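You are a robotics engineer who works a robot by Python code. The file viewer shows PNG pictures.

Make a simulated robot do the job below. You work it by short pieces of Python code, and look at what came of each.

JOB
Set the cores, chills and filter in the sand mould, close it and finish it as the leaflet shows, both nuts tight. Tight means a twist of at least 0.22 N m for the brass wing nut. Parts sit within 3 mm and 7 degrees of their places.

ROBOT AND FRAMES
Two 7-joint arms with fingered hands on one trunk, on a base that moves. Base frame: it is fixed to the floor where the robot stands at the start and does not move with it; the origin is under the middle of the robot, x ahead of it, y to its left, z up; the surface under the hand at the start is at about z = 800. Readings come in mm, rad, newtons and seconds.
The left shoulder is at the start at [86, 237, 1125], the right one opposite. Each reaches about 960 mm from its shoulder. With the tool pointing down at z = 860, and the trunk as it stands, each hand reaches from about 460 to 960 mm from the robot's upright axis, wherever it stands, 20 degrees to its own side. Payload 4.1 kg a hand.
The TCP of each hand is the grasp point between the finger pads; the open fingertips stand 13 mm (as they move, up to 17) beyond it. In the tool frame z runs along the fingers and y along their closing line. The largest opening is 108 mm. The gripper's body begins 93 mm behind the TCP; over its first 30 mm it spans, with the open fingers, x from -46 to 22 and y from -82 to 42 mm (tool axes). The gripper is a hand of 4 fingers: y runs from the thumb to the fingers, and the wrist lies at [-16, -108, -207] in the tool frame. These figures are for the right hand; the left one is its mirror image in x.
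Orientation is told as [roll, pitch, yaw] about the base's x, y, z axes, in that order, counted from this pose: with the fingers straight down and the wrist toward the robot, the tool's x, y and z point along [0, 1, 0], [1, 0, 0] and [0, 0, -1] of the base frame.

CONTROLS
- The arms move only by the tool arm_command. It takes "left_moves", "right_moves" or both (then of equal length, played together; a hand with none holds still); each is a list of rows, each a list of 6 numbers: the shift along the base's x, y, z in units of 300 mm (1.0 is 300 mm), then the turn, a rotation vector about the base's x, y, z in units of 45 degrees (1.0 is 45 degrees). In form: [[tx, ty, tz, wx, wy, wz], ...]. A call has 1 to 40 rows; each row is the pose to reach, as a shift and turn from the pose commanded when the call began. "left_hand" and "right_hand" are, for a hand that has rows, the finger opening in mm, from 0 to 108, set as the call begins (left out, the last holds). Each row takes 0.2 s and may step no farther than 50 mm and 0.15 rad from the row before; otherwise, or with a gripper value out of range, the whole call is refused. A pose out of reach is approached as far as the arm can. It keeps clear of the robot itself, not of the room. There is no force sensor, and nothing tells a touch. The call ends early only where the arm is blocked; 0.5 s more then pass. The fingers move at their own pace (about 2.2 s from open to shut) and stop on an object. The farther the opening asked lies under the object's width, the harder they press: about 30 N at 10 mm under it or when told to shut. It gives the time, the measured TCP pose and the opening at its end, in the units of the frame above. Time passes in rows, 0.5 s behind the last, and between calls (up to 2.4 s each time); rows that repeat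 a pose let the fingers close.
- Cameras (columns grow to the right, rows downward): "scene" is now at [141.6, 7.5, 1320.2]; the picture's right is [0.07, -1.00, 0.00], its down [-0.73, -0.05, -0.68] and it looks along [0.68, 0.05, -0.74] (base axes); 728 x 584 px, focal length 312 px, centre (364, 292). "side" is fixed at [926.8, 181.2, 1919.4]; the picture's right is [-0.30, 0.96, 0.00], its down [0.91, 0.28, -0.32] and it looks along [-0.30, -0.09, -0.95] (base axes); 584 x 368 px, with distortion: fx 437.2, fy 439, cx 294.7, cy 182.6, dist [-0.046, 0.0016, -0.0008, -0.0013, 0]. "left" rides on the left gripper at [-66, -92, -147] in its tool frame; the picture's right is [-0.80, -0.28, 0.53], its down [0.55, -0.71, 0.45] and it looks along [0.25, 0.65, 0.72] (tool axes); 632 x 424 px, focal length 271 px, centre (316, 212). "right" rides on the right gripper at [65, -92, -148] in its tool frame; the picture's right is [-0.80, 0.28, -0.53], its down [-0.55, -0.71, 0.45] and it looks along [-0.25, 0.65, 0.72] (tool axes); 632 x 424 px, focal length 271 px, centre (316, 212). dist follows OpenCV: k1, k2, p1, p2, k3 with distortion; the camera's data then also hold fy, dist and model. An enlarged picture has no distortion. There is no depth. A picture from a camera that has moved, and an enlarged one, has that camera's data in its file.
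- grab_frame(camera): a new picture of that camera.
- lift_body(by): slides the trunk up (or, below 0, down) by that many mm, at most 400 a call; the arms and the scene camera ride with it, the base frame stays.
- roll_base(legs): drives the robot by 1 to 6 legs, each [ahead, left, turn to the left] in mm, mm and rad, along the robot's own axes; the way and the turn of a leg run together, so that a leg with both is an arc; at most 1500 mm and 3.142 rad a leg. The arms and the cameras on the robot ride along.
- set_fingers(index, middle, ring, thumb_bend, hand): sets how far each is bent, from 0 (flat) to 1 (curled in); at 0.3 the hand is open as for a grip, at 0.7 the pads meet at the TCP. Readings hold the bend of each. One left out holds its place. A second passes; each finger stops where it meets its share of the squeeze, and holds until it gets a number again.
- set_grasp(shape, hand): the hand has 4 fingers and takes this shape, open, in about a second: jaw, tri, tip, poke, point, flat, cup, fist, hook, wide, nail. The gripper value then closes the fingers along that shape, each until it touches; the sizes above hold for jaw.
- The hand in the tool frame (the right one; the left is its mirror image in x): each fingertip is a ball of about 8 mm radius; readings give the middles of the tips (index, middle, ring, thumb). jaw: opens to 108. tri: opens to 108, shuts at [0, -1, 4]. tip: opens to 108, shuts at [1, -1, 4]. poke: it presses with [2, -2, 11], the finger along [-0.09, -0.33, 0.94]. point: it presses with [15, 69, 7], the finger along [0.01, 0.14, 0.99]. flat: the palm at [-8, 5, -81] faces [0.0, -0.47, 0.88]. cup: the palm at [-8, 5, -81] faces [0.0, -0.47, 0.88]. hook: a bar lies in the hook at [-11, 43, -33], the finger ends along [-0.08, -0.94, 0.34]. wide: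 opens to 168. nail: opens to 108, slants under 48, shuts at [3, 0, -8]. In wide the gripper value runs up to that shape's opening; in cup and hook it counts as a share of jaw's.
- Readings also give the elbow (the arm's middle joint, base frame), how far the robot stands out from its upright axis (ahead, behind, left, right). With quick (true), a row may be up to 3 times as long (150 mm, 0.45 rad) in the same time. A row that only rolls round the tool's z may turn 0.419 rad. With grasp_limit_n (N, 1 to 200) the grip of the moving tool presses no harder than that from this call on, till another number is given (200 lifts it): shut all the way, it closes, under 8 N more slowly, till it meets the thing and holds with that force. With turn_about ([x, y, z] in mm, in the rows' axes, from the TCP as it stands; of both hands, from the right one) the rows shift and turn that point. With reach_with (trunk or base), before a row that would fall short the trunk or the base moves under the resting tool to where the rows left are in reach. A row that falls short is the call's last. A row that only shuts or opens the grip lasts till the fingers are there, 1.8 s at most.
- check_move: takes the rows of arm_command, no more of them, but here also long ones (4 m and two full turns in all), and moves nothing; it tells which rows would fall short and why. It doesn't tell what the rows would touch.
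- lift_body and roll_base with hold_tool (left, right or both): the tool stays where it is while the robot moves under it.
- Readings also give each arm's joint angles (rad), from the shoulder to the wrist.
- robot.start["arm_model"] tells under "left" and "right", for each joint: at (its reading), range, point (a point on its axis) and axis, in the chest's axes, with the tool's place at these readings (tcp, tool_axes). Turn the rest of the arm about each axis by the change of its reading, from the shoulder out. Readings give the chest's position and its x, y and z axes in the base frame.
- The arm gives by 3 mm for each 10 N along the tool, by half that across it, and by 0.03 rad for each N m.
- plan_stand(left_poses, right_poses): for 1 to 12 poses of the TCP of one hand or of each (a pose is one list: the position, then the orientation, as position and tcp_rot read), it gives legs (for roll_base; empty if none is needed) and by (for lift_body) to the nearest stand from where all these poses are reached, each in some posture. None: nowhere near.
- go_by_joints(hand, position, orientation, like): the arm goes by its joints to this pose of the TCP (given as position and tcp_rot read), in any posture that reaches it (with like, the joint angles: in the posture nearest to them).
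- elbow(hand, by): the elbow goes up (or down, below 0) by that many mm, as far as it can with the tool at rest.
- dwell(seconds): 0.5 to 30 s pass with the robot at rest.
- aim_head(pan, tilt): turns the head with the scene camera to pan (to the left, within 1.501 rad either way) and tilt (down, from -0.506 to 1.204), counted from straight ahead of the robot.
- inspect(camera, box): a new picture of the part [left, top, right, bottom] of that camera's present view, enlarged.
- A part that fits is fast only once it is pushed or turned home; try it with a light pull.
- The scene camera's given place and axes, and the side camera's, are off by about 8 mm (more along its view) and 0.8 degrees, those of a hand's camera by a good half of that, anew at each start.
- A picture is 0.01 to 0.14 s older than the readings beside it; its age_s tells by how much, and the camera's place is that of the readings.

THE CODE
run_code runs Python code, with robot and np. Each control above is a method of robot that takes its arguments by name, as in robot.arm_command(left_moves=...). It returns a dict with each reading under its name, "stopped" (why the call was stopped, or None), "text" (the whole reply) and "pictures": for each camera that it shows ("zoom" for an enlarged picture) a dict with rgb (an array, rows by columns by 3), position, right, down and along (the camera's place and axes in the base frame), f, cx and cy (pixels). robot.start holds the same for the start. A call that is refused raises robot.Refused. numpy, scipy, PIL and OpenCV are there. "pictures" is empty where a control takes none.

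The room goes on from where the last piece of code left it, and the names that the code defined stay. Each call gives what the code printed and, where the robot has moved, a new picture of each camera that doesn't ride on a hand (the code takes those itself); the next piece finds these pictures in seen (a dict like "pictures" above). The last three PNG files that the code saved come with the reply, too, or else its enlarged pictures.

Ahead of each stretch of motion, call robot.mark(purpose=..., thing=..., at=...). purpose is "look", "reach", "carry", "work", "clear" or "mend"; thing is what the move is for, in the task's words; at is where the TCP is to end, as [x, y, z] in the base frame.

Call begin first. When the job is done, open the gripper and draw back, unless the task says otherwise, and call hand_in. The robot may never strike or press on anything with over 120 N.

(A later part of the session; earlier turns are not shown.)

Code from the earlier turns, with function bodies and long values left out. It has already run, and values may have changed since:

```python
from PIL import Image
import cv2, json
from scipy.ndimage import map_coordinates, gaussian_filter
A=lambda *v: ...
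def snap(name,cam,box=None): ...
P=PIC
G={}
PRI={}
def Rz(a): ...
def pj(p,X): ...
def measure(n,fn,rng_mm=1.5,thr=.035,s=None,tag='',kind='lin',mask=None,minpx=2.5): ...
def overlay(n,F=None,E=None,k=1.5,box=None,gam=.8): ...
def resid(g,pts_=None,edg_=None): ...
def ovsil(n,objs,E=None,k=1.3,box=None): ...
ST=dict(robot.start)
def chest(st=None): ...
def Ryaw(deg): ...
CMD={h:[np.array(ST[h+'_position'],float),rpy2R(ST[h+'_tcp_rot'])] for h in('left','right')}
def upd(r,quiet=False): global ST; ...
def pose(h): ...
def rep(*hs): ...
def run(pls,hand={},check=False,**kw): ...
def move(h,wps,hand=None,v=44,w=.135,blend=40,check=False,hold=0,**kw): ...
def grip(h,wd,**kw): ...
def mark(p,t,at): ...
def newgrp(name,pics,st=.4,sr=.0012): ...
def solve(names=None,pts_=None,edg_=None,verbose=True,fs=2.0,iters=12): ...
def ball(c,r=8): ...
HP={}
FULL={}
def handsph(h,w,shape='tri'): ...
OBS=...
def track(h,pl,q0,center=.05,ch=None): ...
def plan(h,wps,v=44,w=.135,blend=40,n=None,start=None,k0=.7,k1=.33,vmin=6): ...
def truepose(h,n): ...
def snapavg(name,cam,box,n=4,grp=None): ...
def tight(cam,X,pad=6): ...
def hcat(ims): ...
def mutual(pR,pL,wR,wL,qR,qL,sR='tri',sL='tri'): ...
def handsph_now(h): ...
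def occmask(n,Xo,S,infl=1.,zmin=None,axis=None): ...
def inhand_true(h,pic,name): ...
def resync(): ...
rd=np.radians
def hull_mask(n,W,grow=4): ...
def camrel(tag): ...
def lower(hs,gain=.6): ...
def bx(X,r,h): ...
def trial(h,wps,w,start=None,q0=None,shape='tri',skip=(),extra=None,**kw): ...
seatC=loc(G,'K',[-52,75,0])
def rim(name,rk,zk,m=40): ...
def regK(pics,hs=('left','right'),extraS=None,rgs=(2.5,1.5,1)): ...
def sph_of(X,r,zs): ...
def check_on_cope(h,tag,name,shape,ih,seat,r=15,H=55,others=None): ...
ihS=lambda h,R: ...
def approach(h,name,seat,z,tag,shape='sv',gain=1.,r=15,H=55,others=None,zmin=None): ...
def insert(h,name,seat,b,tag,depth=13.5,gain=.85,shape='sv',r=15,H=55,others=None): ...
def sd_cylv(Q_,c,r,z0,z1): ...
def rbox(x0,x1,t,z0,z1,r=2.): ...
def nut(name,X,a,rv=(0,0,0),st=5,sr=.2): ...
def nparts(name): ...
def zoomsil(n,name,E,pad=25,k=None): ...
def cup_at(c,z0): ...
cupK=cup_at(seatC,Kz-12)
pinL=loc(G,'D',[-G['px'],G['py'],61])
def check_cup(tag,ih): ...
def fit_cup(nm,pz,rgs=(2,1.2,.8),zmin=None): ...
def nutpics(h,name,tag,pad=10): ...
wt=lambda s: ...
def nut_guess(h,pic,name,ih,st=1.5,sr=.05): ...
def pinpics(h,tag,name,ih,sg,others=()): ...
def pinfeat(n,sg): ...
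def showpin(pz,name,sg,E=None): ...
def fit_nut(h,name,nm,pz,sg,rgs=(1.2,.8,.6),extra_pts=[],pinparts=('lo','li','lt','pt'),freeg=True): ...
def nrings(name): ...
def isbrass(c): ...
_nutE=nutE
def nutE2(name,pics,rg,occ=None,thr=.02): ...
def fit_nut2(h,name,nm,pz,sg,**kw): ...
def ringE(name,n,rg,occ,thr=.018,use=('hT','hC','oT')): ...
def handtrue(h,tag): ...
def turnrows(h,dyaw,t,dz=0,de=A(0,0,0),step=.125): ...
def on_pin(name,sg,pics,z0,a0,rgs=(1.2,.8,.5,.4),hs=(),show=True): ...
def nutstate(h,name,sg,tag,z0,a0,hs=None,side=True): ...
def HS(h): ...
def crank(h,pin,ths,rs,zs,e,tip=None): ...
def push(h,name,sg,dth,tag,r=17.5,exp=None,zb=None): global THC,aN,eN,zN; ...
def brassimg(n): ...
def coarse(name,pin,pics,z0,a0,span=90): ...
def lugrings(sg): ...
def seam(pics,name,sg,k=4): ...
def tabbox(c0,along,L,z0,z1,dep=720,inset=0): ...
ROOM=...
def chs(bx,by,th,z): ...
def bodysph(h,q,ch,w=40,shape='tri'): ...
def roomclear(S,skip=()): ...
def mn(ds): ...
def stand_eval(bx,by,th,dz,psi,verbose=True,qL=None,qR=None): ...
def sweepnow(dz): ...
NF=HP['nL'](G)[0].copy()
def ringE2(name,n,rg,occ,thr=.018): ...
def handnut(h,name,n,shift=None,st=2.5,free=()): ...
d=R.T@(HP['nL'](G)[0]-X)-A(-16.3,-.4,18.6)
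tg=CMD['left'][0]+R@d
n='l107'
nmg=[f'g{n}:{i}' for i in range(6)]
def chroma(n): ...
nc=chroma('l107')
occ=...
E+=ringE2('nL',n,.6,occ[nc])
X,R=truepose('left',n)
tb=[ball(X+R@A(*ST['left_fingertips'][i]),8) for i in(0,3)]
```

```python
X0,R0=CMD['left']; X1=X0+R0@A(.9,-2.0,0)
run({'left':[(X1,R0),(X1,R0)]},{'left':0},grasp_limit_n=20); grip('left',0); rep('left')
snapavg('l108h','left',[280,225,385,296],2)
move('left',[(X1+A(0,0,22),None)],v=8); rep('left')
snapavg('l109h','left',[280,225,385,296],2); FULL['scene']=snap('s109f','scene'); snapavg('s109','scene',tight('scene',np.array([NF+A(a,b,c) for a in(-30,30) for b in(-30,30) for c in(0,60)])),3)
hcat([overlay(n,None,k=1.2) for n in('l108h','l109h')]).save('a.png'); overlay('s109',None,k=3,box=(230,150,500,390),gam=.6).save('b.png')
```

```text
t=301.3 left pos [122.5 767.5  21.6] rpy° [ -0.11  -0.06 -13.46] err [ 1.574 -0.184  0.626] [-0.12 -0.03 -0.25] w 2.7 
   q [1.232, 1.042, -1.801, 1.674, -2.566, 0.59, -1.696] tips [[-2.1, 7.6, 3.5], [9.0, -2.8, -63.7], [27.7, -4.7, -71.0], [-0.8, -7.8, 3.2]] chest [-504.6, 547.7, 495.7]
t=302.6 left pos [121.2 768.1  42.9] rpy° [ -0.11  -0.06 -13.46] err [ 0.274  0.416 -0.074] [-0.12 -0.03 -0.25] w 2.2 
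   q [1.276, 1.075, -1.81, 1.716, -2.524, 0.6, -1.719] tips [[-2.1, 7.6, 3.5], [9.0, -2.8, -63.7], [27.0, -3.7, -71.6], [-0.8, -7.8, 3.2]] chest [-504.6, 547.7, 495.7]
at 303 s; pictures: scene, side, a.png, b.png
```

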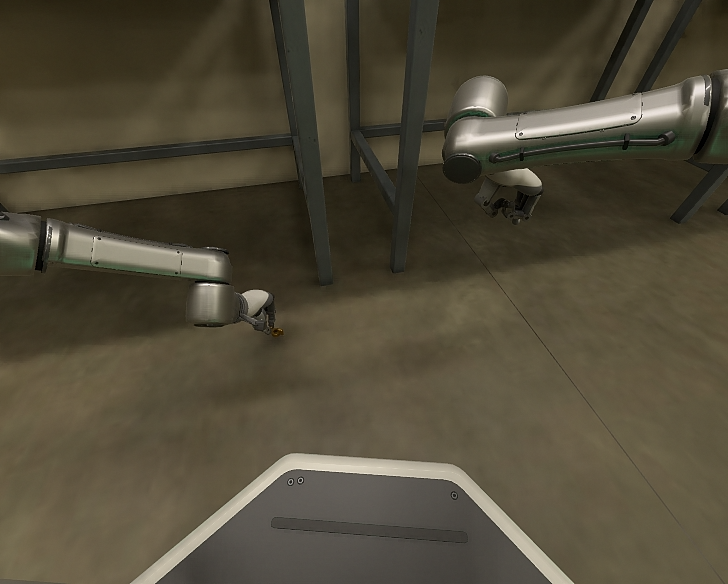

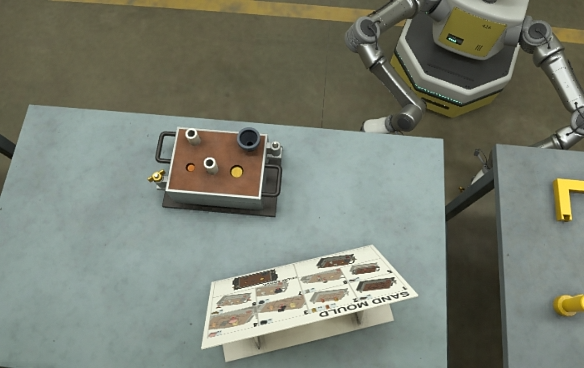

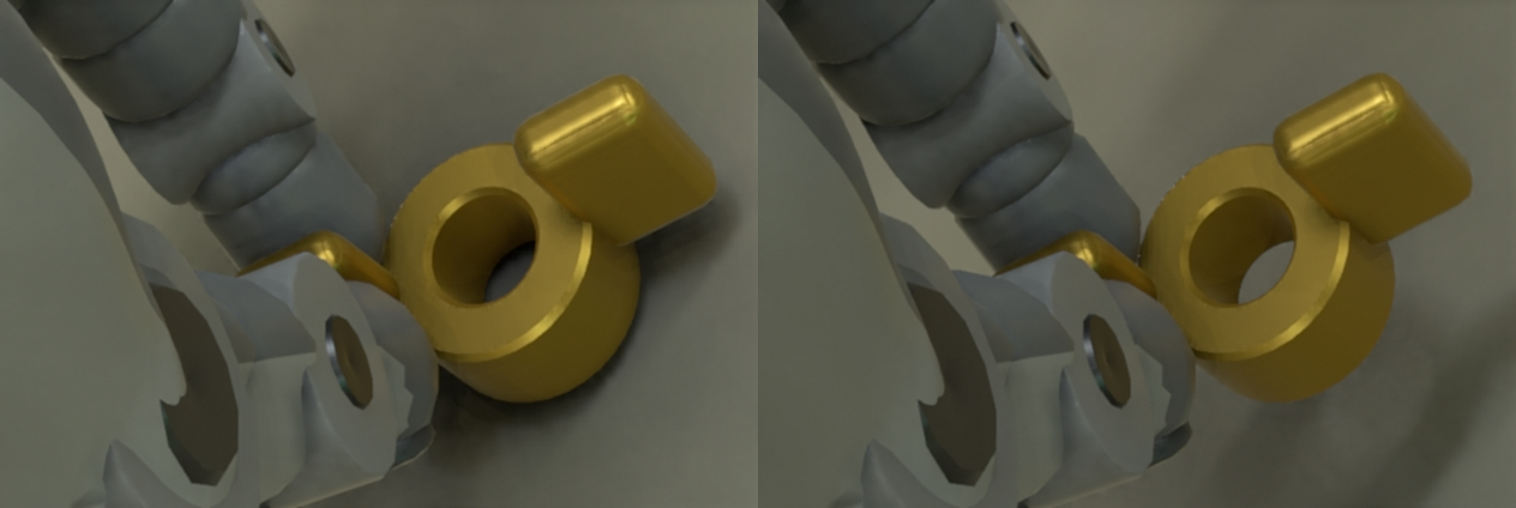

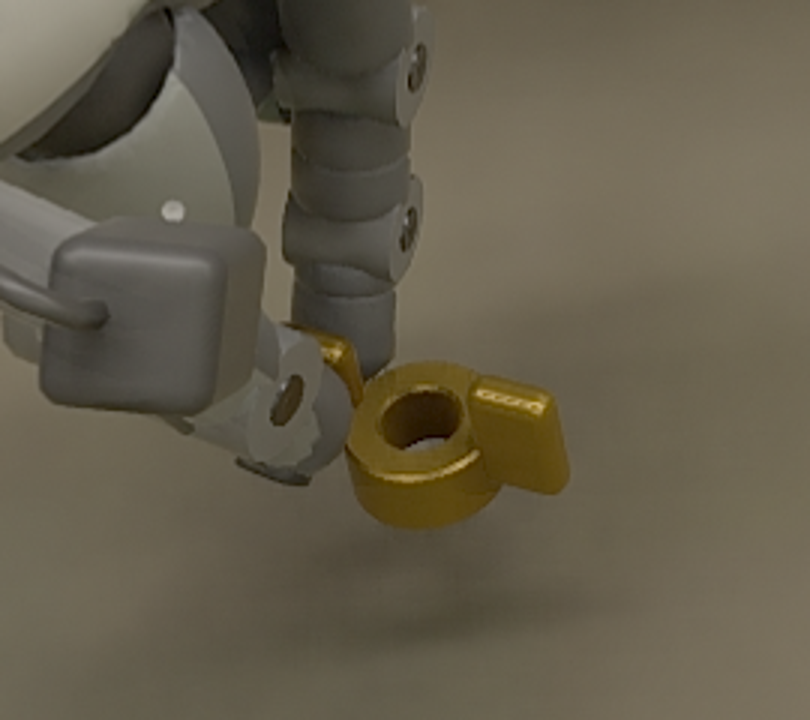

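```python
n='l109'; snap(n+'f','left'); FULL['left']=P[n+'f']; P[n]=P['l109h']; newgrp('g'+n,[n,n+'f'],.01,1e-5)
X,R=pose('left'); nm=nut_guess('left',n,'nL',(A(-16.5,-.5,18.5),R.T@Rz(rd(76.6)),0),st=2,sr=.05)
def fit_inhand(n,name='nL',rgs=(3,2,1.2,.8,.6),show='a.png'):
    nc=chroma(n); nm=[name+k for k in 'xyzuva']
    for rg in rgs:
        occ={nc:occmask(n,HP[name](G)[0]-A(0,0,10),handsph_now('left'),infl=-1.5)}; E=_nutE(name,[nc],rg,occ)+(ringE2(name,n,rg,occ[nc]) if rg<1 else []); sd=solve(nm,[],E,verbose=False,fs=3)
    ih=inhand_true('left',n,name); print(len(resid(G,[],E)),np.median(abs(resid(G,[],E))).round(2),'in tool',ih[0],'axis',ih[1][:,2],'wing',ih[1][:,0],[round(float(sd[k]),3) for k in nm])
    if show: ovsil(n,nparts(name),E+[dict(e,pic=n) for e in E if e['pic']==nc],k=1.6).save(show)
    return ih
IHL=fit_inhand(n)
for w in(2,16):
  for zb in(2,-8,-15):
    S=handsph('left',w,'tip'); S[:7,0]+=8; o=[]
    for y in range(-60,301,15):
        R=Ryaw(y); Q=(S[:,:3]-IHL[0])@R.T+pinL+A(0,0,zb); o.append(int(round((cupK(Q)-S[:,3]).min())))
    print(w,zb,o)
print(list(range(-60,301,15)))
```

```text
108 0.21 in tool [-16.892  -2.02   17.29 ] axis [-0.019  0.061 -0.998] wing [ 0.998  0.069 -0.015] [0.374, 0.162, 0.593, 0.008, 0.008, 0.009]
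2 2 [18, 24, 29, 35, 39, 43, 43, 38, 32, 26, 20, 15, 11, 8, 5, 5, 7, 9, 9, 6, 5, 6, 9, 13, 18]
2 -8 [16, 22, 28, 33, 38, 42, 40, 35, 29, 22, 16, 9, 4, 1, 0, 1, 4, 9, 6, 2, 1, 2, 5, 10, 16]
2 -15 [14, 21, 28, 33, 38, 42, 39, 34, 28, 21, 14, 8, 2, -2, -4, -2, 2, 8, 6, 2, 1, 2, 4, 8, 14]
16 2 [13, 20, 27, 33, 40, 45, 43, 37, 30, 23, 16, 11, 5, 2, 1, 2, 6, 10, 9, 4, 1, 0, 3, 7, 13]
16 -8 [10, 18, 25, 32, 38, 44, 41, 34, 27, 19, 11, 4, -1, -3, -3, 0, 5, 10, 7, 0, -4, -4, -2, 3, 10]
16 -15 [10, 18, 25, 32, 38, 44, 40, 33, 26, 17, 9, 1, -5, -9, -8, -4, 3, 11, 7, 0, -4, -5, -2, 3, 10]
[-60, -45, -30, -15, 0, 15, 30, 45, 60, 75, 90, 105, 120, 135, 150, 165, 180, 195, 210, 225, 240, 255, 270, 285, 300]
at 303 s; pictures: a.png
```

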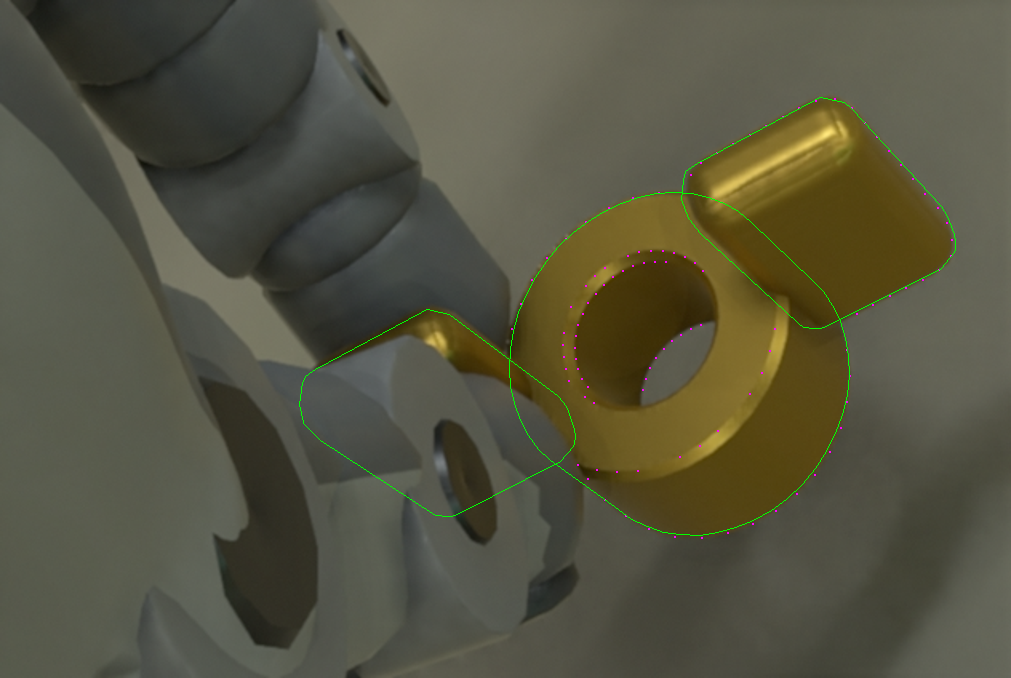

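```python
bx_,by_,th_b=ST['robot x, y, heading']; W=lambda x,y,z:A(bx_,by_,0)+Rz(th_b)@A(x,y,0)+A(0,0,z)
RF=CMD['left'][1]; cL=(W(525,120,318),Ryaw(70+np.degrees(th_b))); cR=(W(560,-390,335),Ryaw(-35))
wL=[(CMD['left'][0]+A(0,0,70),None),((CMD['left'][0]+cL[0])/2+A(0,0,50),Ryaw(25)),cL]
pL=plan('left',wL,v=30,w=.1,blend=[25,50]); n=len(pL); pR=plan('right',[cR],n=n)
qL,eL=track('left',pL,ST['left_joint angles']); qR,eR_=track('right',pR,ST['right_joint angles']); print(n,eL.max(),eR_.max(),qL[-1].round(2),qR[-1].round(2))
print(mn([roomclear(np.vstack([bodysph('left',a,chest(),2,'tip'),bodysph('right',b,chest())])) for a,b in zip(qL,qR)]),mutual(pR,pL,50,2,qR,qL).min())
txt=run({'left':pL,'right':pR},check=True); print(txt[:200])
if txt.startswith('every'):
    mark('mend','fallen brass wing nut: carry it back to the left pin',pinL+A(0,0,60))
    run({'left':pL,'right':pR}); rep('left','right'); print(sweepnow(685))
    snapavg('l110h','left',[280,225,385,296],2); hcat([overlay(n,None,k=1.2) for n in('l109h','l110h')]).save('a.png')
```

```text
20 0.01991853668285103 0.011206518260260569 [ 2.01  0.7  -1.9   1.83 -1.5   1.59 -0.54] [ 1.56  1.62 -1.7   2.37  0.94 -1.27  1.77]
{'tab': 203, 'tabL': 211, 'floor': 37, 'leg1': 133, 'leg2': 174, 'rail': 196} 229.0
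every row is in reach
left fingertips at the last pose, as now bent (base frame): [[30.0, 630.0, 314.0], [15.0, 625.0, 382.0], [-2.0, 632.0, 389.0], [22.0, 616.0, 315.0]]
right fingertips at the last 
t=307.8 left pos [ 24.7 622.5 318.4] rpy° [ 0.17 -0.11 64.8 ] err [ 0.112 -1.062  0.4  ] [ 0.18  0.11 -0.1 ] w 2.3 
   q [1.871, 0.735, -1.719, 1.847, -1.585, 1.747, -0.522] tips [[-1.3, 7.4, 4.5], [9.0, -2.8, -63.7], [27.0, -3.7, -71.6], [-0.8, -7.8, 3.2]] chest [-504.7, 546.0, 496.8]
t=307.8 right pos [ 16.  113.3 335.7] rpy° [  0.17  -0.06 -35.01] err [1.881 0.831 0.7  ] [ 0.11 -0.15 -0.01] w 58.5 
   q [1.597, 1.628, -1.751, 2.386, 0.927, -1.264, 1.789] tips [[12.6, 49.9, 6.2], [-8.7, -4.1, -51.0], [-27.1, -8.8, -59.4], [6.0, -3.1, -44.3]] chest [-504.7, 546.0, 496.8]
{'tab': 254, 'tabL': 208, 'floor': 308, 'leg1': 296, 'leg2': 247, 'rail': 302}
at 308 s; pictures: scene, side, a.png
```

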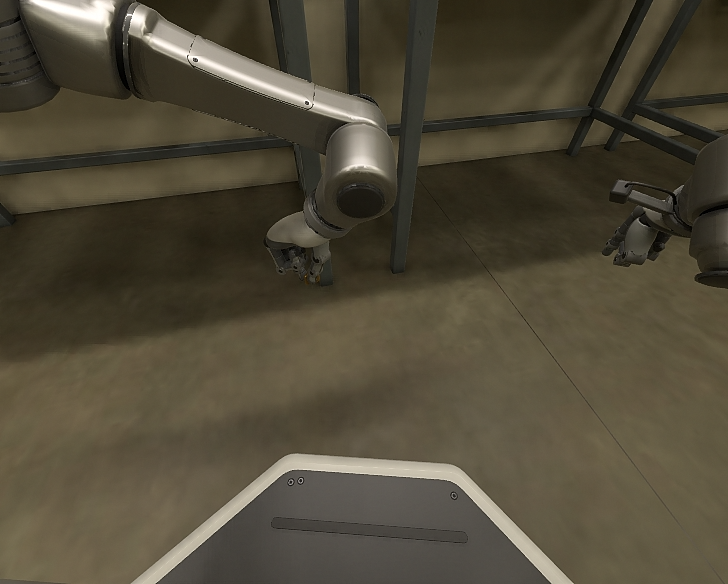

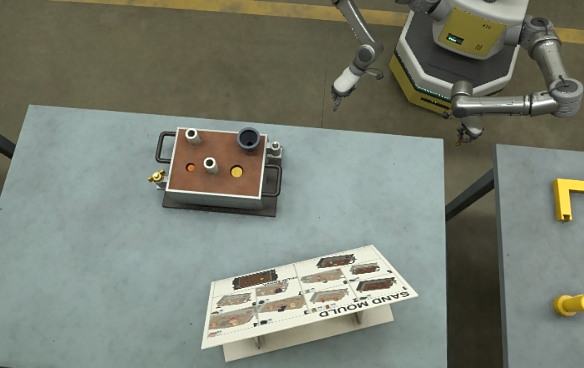

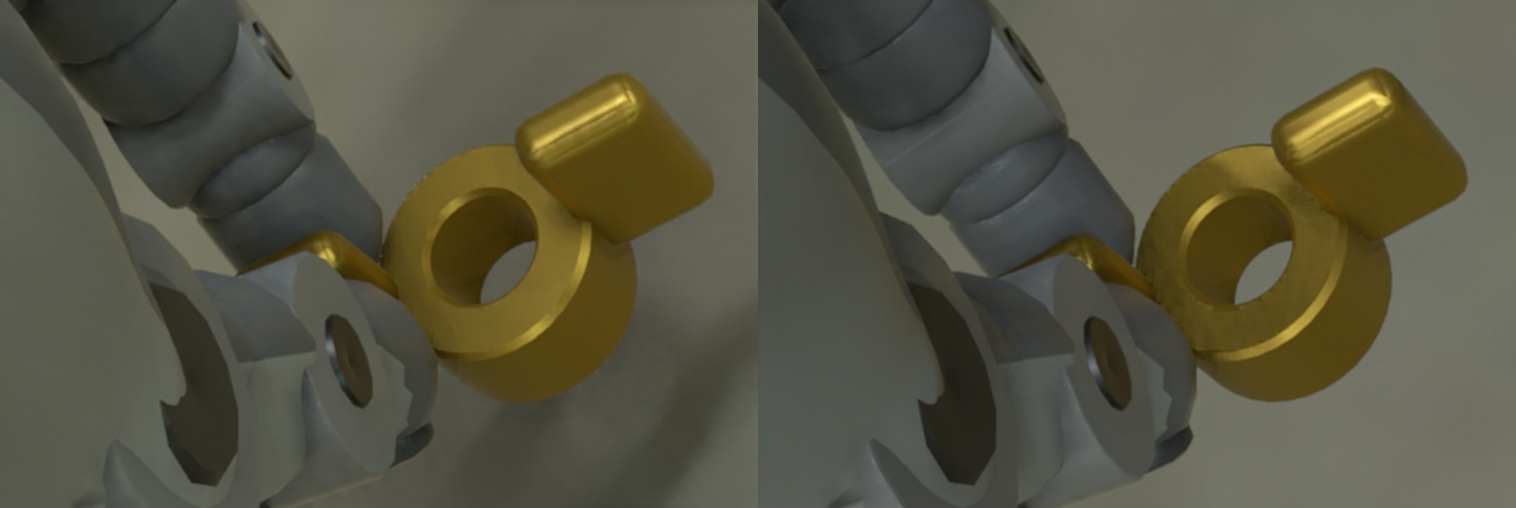

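```python
import inspect as _insp
import dis
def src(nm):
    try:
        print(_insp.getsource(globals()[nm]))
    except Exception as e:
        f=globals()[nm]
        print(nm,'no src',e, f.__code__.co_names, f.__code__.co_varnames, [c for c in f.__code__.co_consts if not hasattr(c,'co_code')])
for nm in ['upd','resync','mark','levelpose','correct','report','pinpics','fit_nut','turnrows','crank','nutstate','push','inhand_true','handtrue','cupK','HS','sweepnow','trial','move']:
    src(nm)
print(ST['text'])
```

```text
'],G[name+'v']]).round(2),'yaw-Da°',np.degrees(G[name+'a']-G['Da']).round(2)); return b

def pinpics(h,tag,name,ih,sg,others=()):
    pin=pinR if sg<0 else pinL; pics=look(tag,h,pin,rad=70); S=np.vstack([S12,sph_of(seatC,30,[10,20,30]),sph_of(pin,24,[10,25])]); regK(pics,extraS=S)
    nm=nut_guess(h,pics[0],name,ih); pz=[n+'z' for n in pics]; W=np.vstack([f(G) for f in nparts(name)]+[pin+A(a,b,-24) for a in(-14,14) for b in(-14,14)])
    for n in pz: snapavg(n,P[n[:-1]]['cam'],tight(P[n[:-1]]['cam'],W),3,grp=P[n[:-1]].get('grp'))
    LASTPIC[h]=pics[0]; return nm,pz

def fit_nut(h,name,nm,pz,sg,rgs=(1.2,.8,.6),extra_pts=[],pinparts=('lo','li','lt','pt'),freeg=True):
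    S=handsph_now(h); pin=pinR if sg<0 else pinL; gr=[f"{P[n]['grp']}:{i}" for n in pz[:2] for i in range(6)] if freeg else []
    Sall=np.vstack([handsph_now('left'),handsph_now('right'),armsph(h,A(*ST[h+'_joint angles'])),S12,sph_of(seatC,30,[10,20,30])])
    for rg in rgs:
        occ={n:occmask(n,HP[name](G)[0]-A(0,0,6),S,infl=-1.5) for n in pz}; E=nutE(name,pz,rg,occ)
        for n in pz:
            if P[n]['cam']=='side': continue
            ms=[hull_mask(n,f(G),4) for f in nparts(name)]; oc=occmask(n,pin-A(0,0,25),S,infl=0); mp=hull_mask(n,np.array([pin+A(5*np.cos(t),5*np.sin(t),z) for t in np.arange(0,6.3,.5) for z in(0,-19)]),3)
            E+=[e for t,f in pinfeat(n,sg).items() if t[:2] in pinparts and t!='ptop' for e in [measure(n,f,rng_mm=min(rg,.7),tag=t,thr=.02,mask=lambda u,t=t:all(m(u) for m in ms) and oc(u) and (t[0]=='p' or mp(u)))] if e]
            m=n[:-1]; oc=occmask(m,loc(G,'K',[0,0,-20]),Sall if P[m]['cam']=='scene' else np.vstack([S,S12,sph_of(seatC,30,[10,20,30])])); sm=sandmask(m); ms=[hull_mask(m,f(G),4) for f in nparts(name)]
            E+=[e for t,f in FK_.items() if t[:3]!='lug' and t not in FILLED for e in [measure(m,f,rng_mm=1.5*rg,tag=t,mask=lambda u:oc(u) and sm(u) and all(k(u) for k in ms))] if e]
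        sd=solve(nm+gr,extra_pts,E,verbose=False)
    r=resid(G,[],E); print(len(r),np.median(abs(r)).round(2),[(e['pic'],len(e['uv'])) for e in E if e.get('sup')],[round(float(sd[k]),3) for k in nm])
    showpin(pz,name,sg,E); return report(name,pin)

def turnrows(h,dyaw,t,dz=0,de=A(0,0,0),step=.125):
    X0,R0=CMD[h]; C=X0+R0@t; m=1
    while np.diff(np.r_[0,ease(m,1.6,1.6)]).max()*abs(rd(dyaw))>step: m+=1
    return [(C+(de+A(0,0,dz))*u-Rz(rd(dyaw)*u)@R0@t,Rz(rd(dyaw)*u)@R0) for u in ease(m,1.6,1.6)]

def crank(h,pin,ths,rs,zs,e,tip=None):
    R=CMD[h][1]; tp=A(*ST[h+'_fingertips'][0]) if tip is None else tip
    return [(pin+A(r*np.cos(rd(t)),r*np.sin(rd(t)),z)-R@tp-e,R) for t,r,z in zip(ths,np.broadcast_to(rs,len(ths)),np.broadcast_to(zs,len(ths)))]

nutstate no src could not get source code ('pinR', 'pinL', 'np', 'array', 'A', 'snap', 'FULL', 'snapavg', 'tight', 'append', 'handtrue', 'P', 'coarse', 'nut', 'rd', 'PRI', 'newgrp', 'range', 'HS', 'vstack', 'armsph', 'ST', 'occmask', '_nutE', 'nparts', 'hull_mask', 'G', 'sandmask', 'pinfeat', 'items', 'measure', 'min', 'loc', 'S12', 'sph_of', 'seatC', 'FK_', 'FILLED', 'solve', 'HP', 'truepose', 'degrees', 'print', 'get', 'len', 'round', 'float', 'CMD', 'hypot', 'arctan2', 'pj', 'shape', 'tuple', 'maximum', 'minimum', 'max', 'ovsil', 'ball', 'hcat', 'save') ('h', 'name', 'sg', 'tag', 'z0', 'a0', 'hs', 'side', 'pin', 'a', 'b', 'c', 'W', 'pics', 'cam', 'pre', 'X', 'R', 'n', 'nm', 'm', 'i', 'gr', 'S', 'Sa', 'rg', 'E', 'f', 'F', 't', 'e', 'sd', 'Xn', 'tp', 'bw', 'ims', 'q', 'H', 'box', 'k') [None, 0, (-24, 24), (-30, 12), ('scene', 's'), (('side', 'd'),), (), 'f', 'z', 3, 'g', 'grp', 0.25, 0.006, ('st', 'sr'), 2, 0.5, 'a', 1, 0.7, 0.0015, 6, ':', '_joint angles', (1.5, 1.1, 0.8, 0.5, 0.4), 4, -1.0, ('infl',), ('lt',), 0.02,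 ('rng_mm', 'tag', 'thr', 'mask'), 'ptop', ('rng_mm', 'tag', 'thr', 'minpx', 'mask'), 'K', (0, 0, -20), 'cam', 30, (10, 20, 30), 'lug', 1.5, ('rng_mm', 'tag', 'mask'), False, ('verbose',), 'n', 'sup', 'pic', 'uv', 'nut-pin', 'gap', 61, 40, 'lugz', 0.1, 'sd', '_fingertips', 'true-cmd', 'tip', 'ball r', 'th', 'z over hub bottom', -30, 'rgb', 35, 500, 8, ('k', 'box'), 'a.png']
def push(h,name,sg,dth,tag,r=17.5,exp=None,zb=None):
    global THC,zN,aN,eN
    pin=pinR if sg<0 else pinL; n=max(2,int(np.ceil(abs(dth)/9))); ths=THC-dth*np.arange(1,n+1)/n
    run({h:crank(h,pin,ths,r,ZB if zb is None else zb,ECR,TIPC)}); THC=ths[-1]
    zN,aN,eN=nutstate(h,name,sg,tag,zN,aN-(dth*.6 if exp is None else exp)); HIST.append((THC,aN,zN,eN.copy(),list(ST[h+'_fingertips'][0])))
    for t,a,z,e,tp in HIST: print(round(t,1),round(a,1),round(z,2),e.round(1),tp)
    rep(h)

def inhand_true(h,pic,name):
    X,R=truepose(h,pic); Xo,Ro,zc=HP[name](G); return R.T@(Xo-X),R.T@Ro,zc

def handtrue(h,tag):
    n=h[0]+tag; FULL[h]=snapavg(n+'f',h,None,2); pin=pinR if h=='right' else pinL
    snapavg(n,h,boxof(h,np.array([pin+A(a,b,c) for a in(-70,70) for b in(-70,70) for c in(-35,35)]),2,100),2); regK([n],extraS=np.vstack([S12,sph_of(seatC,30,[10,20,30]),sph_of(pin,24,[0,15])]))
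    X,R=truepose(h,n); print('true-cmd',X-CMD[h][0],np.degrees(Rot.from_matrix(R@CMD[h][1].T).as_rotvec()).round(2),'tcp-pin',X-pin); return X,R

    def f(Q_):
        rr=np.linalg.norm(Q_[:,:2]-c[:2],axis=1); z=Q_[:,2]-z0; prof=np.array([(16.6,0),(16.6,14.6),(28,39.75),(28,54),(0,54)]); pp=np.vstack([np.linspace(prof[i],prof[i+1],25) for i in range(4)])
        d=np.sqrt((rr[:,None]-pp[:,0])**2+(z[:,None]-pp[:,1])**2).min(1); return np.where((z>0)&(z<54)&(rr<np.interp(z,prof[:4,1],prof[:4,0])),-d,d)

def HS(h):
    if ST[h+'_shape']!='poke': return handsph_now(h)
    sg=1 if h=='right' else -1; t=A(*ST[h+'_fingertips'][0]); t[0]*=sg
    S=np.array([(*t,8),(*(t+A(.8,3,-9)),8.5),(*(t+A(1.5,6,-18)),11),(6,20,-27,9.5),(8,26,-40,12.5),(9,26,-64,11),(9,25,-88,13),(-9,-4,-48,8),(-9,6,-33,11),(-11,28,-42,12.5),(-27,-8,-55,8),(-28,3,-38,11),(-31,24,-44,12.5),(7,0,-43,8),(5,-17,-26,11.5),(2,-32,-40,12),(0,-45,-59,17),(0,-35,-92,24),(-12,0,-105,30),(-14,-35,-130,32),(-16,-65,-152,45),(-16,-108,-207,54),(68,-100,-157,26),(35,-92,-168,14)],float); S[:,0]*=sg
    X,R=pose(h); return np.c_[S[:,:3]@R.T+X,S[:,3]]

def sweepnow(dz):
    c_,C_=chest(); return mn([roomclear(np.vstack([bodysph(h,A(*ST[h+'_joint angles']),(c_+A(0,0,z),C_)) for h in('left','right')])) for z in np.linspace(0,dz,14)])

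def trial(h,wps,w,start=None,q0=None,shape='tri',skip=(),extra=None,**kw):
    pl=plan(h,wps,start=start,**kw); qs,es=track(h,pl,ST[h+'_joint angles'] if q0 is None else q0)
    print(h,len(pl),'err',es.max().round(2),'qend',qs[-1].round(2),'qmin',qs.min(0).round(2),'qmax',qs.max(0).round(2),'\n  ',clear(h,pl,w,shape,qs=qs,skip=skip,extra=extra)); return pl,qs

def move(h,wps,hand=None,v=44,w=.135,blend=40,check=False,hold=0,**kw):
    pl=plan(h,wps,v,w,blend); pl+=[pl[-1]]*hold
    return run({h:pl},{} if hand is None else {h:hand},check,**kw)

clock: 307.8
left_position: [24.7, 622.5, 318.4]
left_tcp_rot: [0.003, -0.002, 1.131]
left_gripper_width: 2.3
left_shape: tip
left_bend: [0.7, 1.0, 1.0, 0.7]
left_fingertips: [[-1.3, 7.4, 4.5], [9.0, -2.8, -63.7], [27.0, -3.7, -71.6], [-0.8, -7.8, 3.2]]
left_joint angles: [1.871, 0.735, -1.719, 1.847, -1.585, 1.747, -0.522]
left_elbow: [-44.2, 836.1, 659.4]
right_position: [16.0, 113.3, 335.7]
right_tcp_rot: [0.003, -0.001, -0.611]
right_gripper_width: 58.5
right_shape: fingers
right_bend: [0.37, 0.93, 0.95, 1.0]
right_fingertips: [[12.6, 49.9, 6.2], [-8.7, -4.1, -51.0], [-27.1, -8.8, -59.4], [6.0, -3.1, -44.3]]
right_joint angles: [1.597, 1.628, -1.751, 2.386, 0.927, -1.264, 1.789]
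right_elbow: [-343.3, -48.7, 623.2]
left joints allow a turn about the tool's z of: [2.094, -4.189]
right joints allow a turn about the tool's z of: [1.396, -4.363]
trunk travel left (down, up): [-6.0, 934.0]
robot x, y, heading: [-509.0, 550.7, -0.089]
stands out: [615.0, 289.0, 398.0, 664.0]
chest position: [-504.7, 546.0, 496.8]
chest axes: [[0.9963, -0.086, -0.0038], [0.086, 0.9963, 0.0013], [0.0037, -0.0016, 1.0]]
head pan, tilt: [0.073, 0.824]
at 308 s; pictures: none, as the robot has not moved
```

```python
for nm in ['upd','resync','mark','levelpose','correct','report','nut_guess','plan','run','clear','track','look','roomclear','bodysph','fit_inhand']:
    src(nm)
print(ROOM.keys() if hasattr(ROOM,'keys') else ROOM)
print(OBS.keys())
print(sweepnow(690))
```

```text
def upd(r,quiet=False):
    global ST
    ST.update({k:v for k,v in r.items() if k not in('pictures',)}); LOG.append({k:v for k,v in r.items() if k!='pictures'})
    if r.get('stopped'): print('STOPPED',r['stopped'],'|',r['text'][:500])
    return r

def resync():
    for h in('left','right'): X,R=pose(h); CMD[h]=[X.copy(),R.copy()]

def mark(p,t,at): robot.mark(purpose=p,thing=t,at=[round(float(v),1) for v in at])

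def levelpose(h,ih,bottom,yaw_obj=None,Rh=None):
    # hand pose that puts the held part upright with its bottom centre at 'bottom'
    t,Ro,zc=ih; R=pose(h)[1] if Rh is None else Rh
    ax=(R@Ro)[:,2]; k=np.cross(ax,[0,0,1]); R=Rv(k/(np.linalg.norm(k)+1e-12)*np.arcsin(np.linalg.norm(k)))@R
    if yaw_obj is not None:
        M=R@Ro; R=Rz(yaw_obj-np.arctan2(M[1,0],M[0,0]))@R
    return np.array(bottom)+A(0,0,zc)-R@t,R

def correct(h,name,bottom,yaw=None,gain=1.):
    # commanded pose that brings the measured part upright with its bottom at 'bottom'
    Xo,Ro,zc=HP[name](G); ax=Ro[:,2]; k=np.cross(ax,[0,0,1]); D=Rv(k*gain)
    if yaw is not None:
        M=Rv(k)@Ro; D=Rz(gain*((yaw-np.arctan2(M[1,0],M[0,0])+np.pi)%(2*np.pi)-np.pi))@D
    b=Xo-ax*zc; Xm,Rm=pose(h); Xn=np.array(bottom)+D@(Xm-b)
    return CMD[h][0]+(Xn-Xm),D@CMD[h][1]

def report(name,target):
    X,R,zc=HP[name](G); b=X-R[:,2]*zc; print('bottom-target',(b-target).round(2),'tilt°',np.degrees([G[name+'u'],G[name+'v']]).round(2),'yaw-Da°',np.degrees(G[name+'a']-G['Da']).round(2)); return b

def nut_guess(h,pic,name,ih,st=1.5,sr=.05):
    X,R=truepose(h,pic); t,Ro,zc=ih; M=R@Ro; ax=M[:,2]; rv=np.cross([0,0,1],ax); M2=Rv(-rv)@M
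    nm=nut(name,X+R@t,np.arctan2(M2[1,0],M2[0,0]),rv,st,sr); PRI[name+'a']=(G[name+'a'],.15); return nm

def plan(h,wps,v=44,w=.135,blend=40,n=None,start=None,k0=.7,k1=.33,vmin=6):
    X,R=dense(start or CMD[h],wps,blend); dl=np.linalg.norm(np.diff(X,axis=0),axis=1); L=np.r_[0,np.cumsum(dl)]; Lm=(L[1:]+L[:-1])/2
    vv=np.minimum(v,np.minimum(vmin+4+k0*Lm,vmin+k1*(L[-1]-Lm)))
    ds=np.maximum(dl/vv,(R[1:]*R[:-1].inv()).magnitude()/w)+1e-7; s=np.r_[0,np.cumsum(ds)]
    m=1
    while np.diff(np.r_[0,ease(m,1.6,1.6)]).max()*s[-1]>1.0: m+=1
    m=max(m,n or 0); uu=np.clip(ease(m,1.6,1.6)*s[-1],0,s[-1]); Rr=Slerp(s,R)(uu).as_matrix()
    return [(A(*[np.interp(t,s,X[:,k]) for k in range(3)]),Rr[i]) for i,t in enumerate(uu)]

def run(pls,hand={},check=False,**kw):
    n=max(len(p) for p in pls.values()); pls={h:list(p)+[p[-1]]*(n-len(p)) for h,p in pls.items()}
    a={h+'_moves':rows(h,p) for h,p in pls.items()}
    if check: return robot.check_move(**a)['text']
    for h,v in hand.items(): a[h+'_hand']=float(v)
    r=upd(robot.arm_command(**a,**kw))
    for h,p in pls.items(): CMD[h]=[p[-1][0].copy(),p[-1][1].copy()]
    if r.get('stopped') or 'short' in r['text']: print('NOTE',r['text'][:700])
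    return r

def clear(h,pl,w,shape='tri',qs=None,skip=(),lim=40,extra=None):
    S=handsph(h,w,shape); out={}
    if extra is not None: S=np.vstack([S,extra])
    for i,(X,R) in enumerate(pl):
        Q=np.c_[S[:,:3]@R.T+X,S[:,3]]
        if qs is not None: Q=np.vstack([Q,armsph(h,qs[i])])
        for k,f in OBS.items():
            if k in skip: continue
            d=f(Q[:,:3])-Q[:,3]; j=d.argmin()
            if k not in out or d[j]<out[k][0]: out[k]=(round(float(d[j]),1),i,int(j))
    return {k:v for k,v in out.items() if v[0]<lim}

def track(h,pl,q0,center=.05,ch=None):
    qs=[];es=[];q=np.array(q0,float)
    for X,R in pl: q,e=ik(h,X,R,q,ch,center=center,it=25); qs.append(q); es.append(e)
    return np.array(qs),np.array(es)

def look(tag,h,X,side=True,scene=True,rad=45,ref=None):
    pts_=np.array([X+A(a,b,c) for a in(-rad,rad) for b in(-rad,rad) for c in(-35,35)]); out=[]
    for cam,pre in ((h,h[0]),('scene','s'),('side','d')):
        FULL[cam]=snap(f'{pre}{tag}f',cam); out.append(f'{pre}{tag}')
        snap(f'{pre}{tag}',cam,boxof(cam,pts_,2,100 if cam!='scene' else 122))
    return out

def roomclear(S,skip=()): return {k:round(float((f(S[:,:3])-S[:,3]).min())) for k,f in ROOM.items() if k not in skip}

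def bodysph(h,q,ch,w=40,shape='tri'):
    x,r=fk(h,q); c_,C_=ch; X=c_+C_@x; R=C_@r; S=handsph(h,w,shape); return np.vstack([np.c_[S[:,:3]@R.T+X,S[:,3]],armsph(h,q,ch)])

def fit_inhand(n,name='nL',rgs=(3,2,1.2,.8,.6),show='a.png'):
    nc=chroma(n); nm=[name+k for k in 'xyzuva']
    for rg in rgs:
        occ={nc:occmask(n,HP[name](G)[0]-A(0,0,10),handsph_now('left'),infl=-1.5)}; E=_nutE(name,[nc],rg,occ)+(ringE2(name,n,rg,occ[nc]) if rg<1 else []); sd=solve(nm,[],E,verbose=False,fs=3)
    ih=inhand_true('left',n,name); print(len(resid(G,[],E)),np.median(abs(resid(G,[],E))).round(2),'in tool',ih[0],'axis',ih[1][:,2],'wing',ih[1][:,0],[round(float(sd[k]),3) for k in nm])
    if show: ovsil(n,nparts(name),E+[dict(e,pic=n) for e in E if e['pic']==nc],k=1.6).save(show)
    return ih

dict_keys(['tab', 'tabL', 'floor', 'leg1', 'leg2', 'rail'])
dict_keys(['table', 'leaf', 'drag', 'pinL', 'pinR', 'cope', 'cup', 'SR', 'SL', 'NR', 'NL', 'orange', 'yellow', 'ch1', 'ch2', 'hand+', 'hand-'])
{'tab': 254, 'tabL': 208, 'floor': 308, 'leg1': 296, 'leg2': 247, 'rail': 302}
at 308 s; pictures: none, as the robot has not moved
```

```python
mark('mend','left wing nut: bring it back up to the left pin',[25,622,1003])
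r=upd(robot.lift_body(by=400)); print(r['text'][:200]); rep('left')
r=upd(robot.lift_body(by=285)); rep('left'); resync()
print(ST['chest position'],ST['robot x, y, heading'],ST['left_gripper_width'],ST['left_fingertips'])
snapavg('l120h','left',[280,225,385,296],2)
hcat([Image.fromarray(P[n]['rgb'].astype(np.uint8)) for n in('l110h','l120h')]).save('a.png')
```

```text
clock: 313.3
left_position: [23.5, 624.1, 717.6]
left_tcp_rot: [0.003, -0.002, 1.131]
left_gripper_width: 1.4
left_shape: tip
left_bend: [0.7, 1.0, 1.0, 0.7]
left_fingertips: [[-2.4, 8.1, 4.4], [9.0, 
t=313.3 left pos [ 23.5 624.1 717.6] rpy° [ 0.17 -0.11 64.8 ] err [ -1.088   0.538 399.6  ] [ 0.18  0.11 -0.1 ] w 1.4 
   q [1.868, 0.733, -1.717, 1.85, -1.587, 1.747, -0.517] tips [[-2.4, 8.1, 4.4], [9.0, -2.8, -63.7], [27.0, -3.7, -71.6], [-0.8, -7.8, 3.2]] chest [-502.3, 545.8, 898.4]
t=317.4 left pos [  24.4  622.6 1002.7] rpy° [ 0.17 -0.11 64.8 ] err [ -0.188  -0.962 684.7  ] [ 0.18  0.11 -0.1 ] w 1.5 
   q [1.871, 0.737, -1.716, 1.854, -1.583, 1.749, -0.517] tips [[-2.4, 8.1, 4.4], [9.0, -2.8, -63.7], [27.0, -3.7, -71.6], [-0.8, -7.8, 3.2]] chest [-501.4, 546.0, 1181.7]
[-501.4, 546.0, 1181.7] [-509.0, 550.7, -0.089] 1.5 [[-2.4, 8.1, 4.4], [9.0, -2.8, -63.7], [27.0, -3.7, -71.6], [-0.8, -7.8, 3.2]]
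at 317 s; pictures: scene, side, a.png
```

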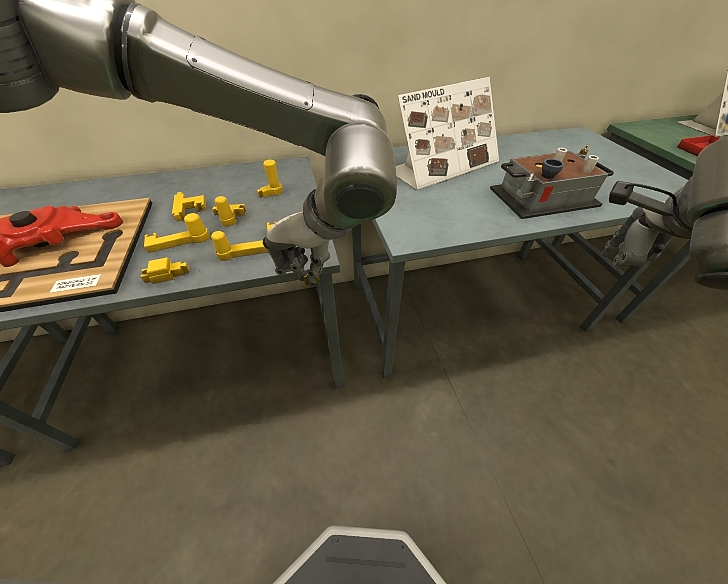

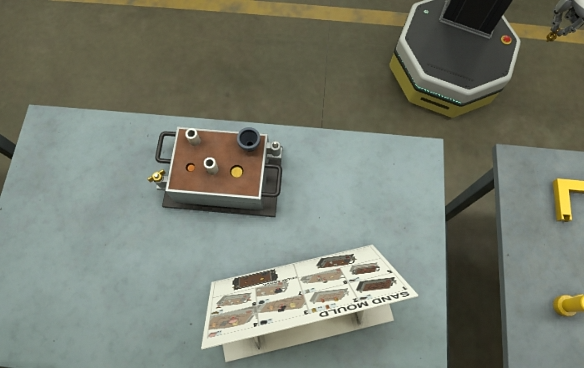

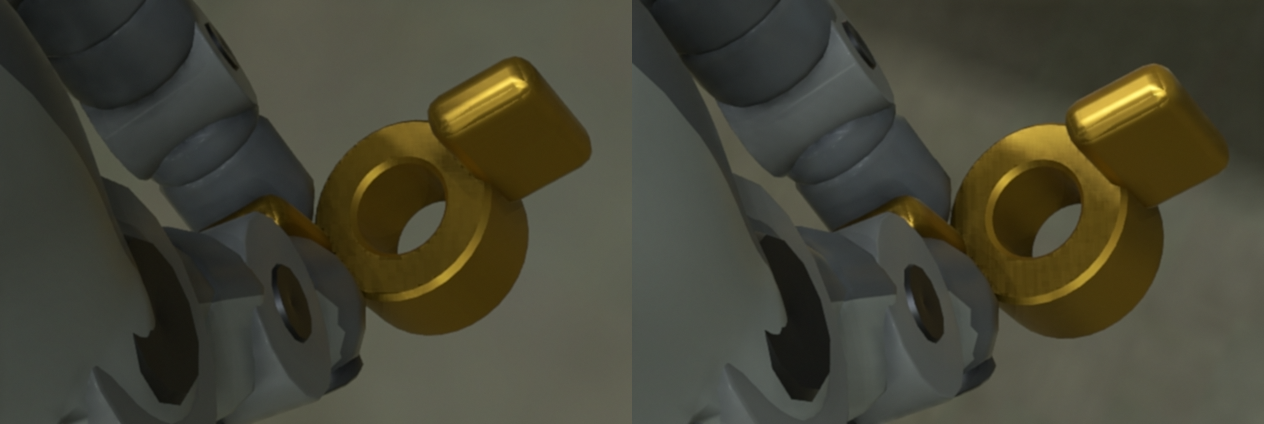

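```python
x0,y0,hd=ST['robot x, y, heading']
d=Rz(-hd)@A(-6-x0,40-y0,0); print(d)
mark('mend','left wing nut: bring it back to the left pin',[527,112,1003])
r=upd(robot.roll_base(legs=[[float(d[0]),float(d[1]),0.0]])); print(r['text'][:300]); resync(); rep('left'); rep('right')
print(ST['robot x, y, heading'],ST['chest position'])
snapavg('l121h','left',[280,225,385,296],2)
hcat([Image.fromarray(P[n]['rgb'].astype(np.uint8)) for n in('l120h','l121h')]).save('a.png')
```

```text
[ 546.402 -463.971    0.   ]
clock: 321.8
left_position: [506.9, 107.1, 1003.9]
left_tcp_rot: [0.004, -0.002, 1.116]
left_gripper_width: 1.3
left_shape: tip
left_bend: [0.7, 1.0, 1.0, 0.7]
left_fingertips: [[-1.4, 7.1, 4.4], [9.0, -2.8, -63.7], [27.0, -3.7, -71.6], [-0.8, -7.8, 3.2]]
left_joint angles: [1.871, 0.737, -1.716, 1.
t=321.8 left pos [ 506.9  107.1 1003.9] rpy° [ 0.23 -0.11 63.94] err [0. 0. 0.] [0. 0. 0.] w 1.3 
   q [1.871, 0.737, -1.716, 1.854, -1.583, 1.749, -0.517] tips [[-1.4, 7.1, 4.4], [9.0, -2.8, -63.7], [27.0, -3.7, -71.6], [-0.8, -7.8, 3.2]] chest [-20.8, 39.2, 1181.7]
t=321.8 right pos [ 488.4 -402.4 1020.5] rpy° [  0.11   0.   -36.04] err [0. 0. 0.] [0. 0. 0.] w 58.5 
   q [1.576, 1.632, -1.726, 2.391, 0.93, -1.271, 1.785] tips [[12.6, 49.9, 6.2], [-8.7, -4.1, -51.0], [-27.1, -8.8, -59.4], [6.0, -3.1, -44.3]] chest [-20.8, 39.2, 1181.7]
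[-24.3, 38.2, -0.104] [-20.8, 39.2, 1181.7]
at 322 s; pictures: scene, side, a.png
```

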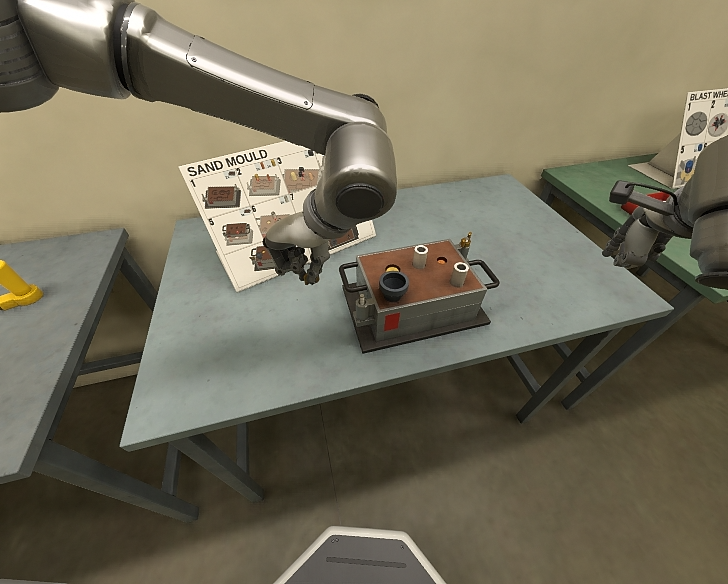

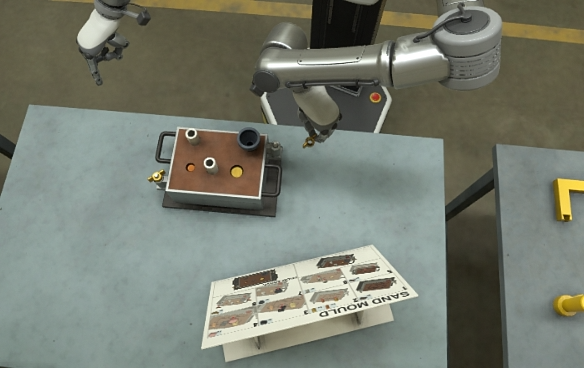

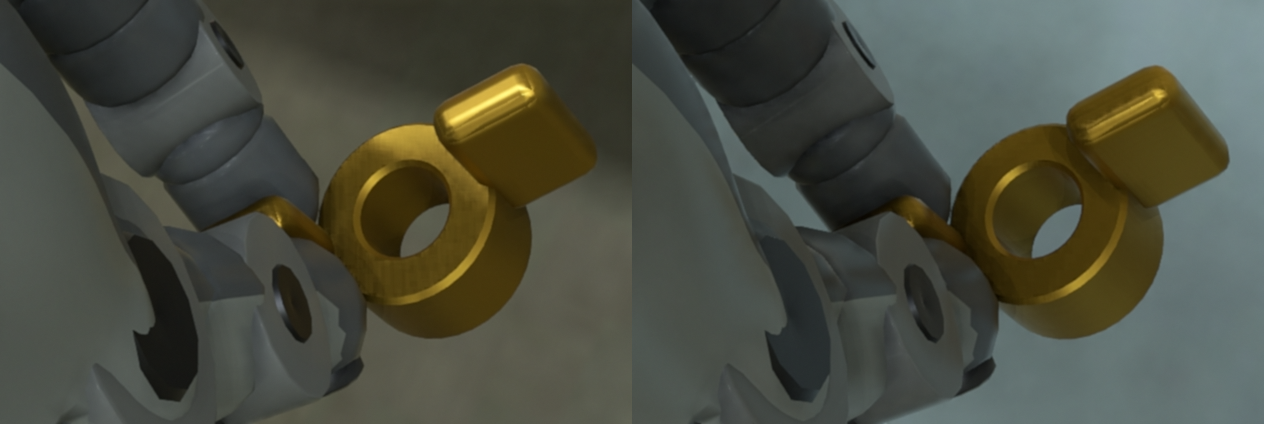

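```python
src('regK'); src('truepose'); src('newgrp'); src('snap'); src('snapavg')
n='l122f'; snapavg(n,'left',None,2)
im=Image.fromarray(P[n]['rgb'].astype(np.uint8)); im=im.resize((im.width*2,im.height*2)); 
from PIL import ImageDraw
dr=ImageDraw.Draw(im)
for X in(pinL,seatC+A(0,0,54)):
    u=pj(n,X[None] if False else X,G) if False else None
im.save('a.png')
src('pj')
```

```text
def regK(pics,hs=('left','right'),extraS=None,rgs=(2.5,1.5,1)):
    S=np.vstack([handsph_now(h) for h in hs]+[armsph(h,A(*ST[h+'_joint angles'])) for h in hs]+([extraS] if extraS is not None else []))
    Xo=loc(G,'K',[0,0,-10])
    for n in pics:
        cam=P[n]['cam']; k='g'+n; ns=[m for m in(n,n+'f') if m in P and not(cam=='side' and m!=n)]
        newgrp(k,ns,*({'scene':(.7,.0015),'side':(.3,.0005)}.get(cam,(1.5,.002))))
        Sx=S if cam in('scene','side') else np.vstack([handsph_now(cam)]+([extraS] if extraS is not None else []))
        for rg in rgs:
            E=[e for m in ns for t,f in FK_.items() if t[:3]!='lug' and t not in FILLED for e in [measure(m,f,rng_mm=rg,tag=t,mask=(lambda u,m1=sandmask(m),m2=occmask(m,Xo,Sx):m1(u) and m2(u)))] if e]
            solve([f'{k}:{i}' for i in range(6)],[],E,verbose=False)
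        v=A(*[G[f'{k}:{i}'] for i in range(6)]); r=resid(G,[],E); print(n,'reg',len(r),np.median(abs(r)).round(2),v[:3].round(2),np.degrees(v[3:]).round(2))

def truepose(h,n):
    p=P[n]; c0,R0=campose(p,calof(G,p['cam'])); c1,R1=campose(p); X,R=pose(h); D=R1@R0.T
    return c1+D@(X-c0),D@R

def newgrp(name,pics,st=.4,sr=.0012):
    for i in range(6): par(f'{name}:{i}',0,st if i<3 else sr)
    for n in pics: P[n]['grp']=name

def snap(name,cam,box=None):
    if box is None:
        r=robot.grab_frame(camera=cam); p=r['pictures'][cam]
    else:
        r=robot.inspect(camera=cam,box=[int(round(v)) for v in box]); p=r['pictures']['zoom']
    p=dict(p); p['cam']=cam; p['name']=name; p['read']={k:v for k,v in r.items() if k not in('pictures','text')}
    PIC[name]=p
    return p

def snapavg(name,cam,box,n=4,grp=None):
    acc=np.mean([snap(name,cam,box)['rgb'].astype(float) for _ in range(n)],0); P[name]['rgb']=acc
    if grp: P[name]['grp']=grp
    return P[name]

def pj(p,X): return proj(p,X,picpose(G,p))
at 322 s; pictures: a.png
```

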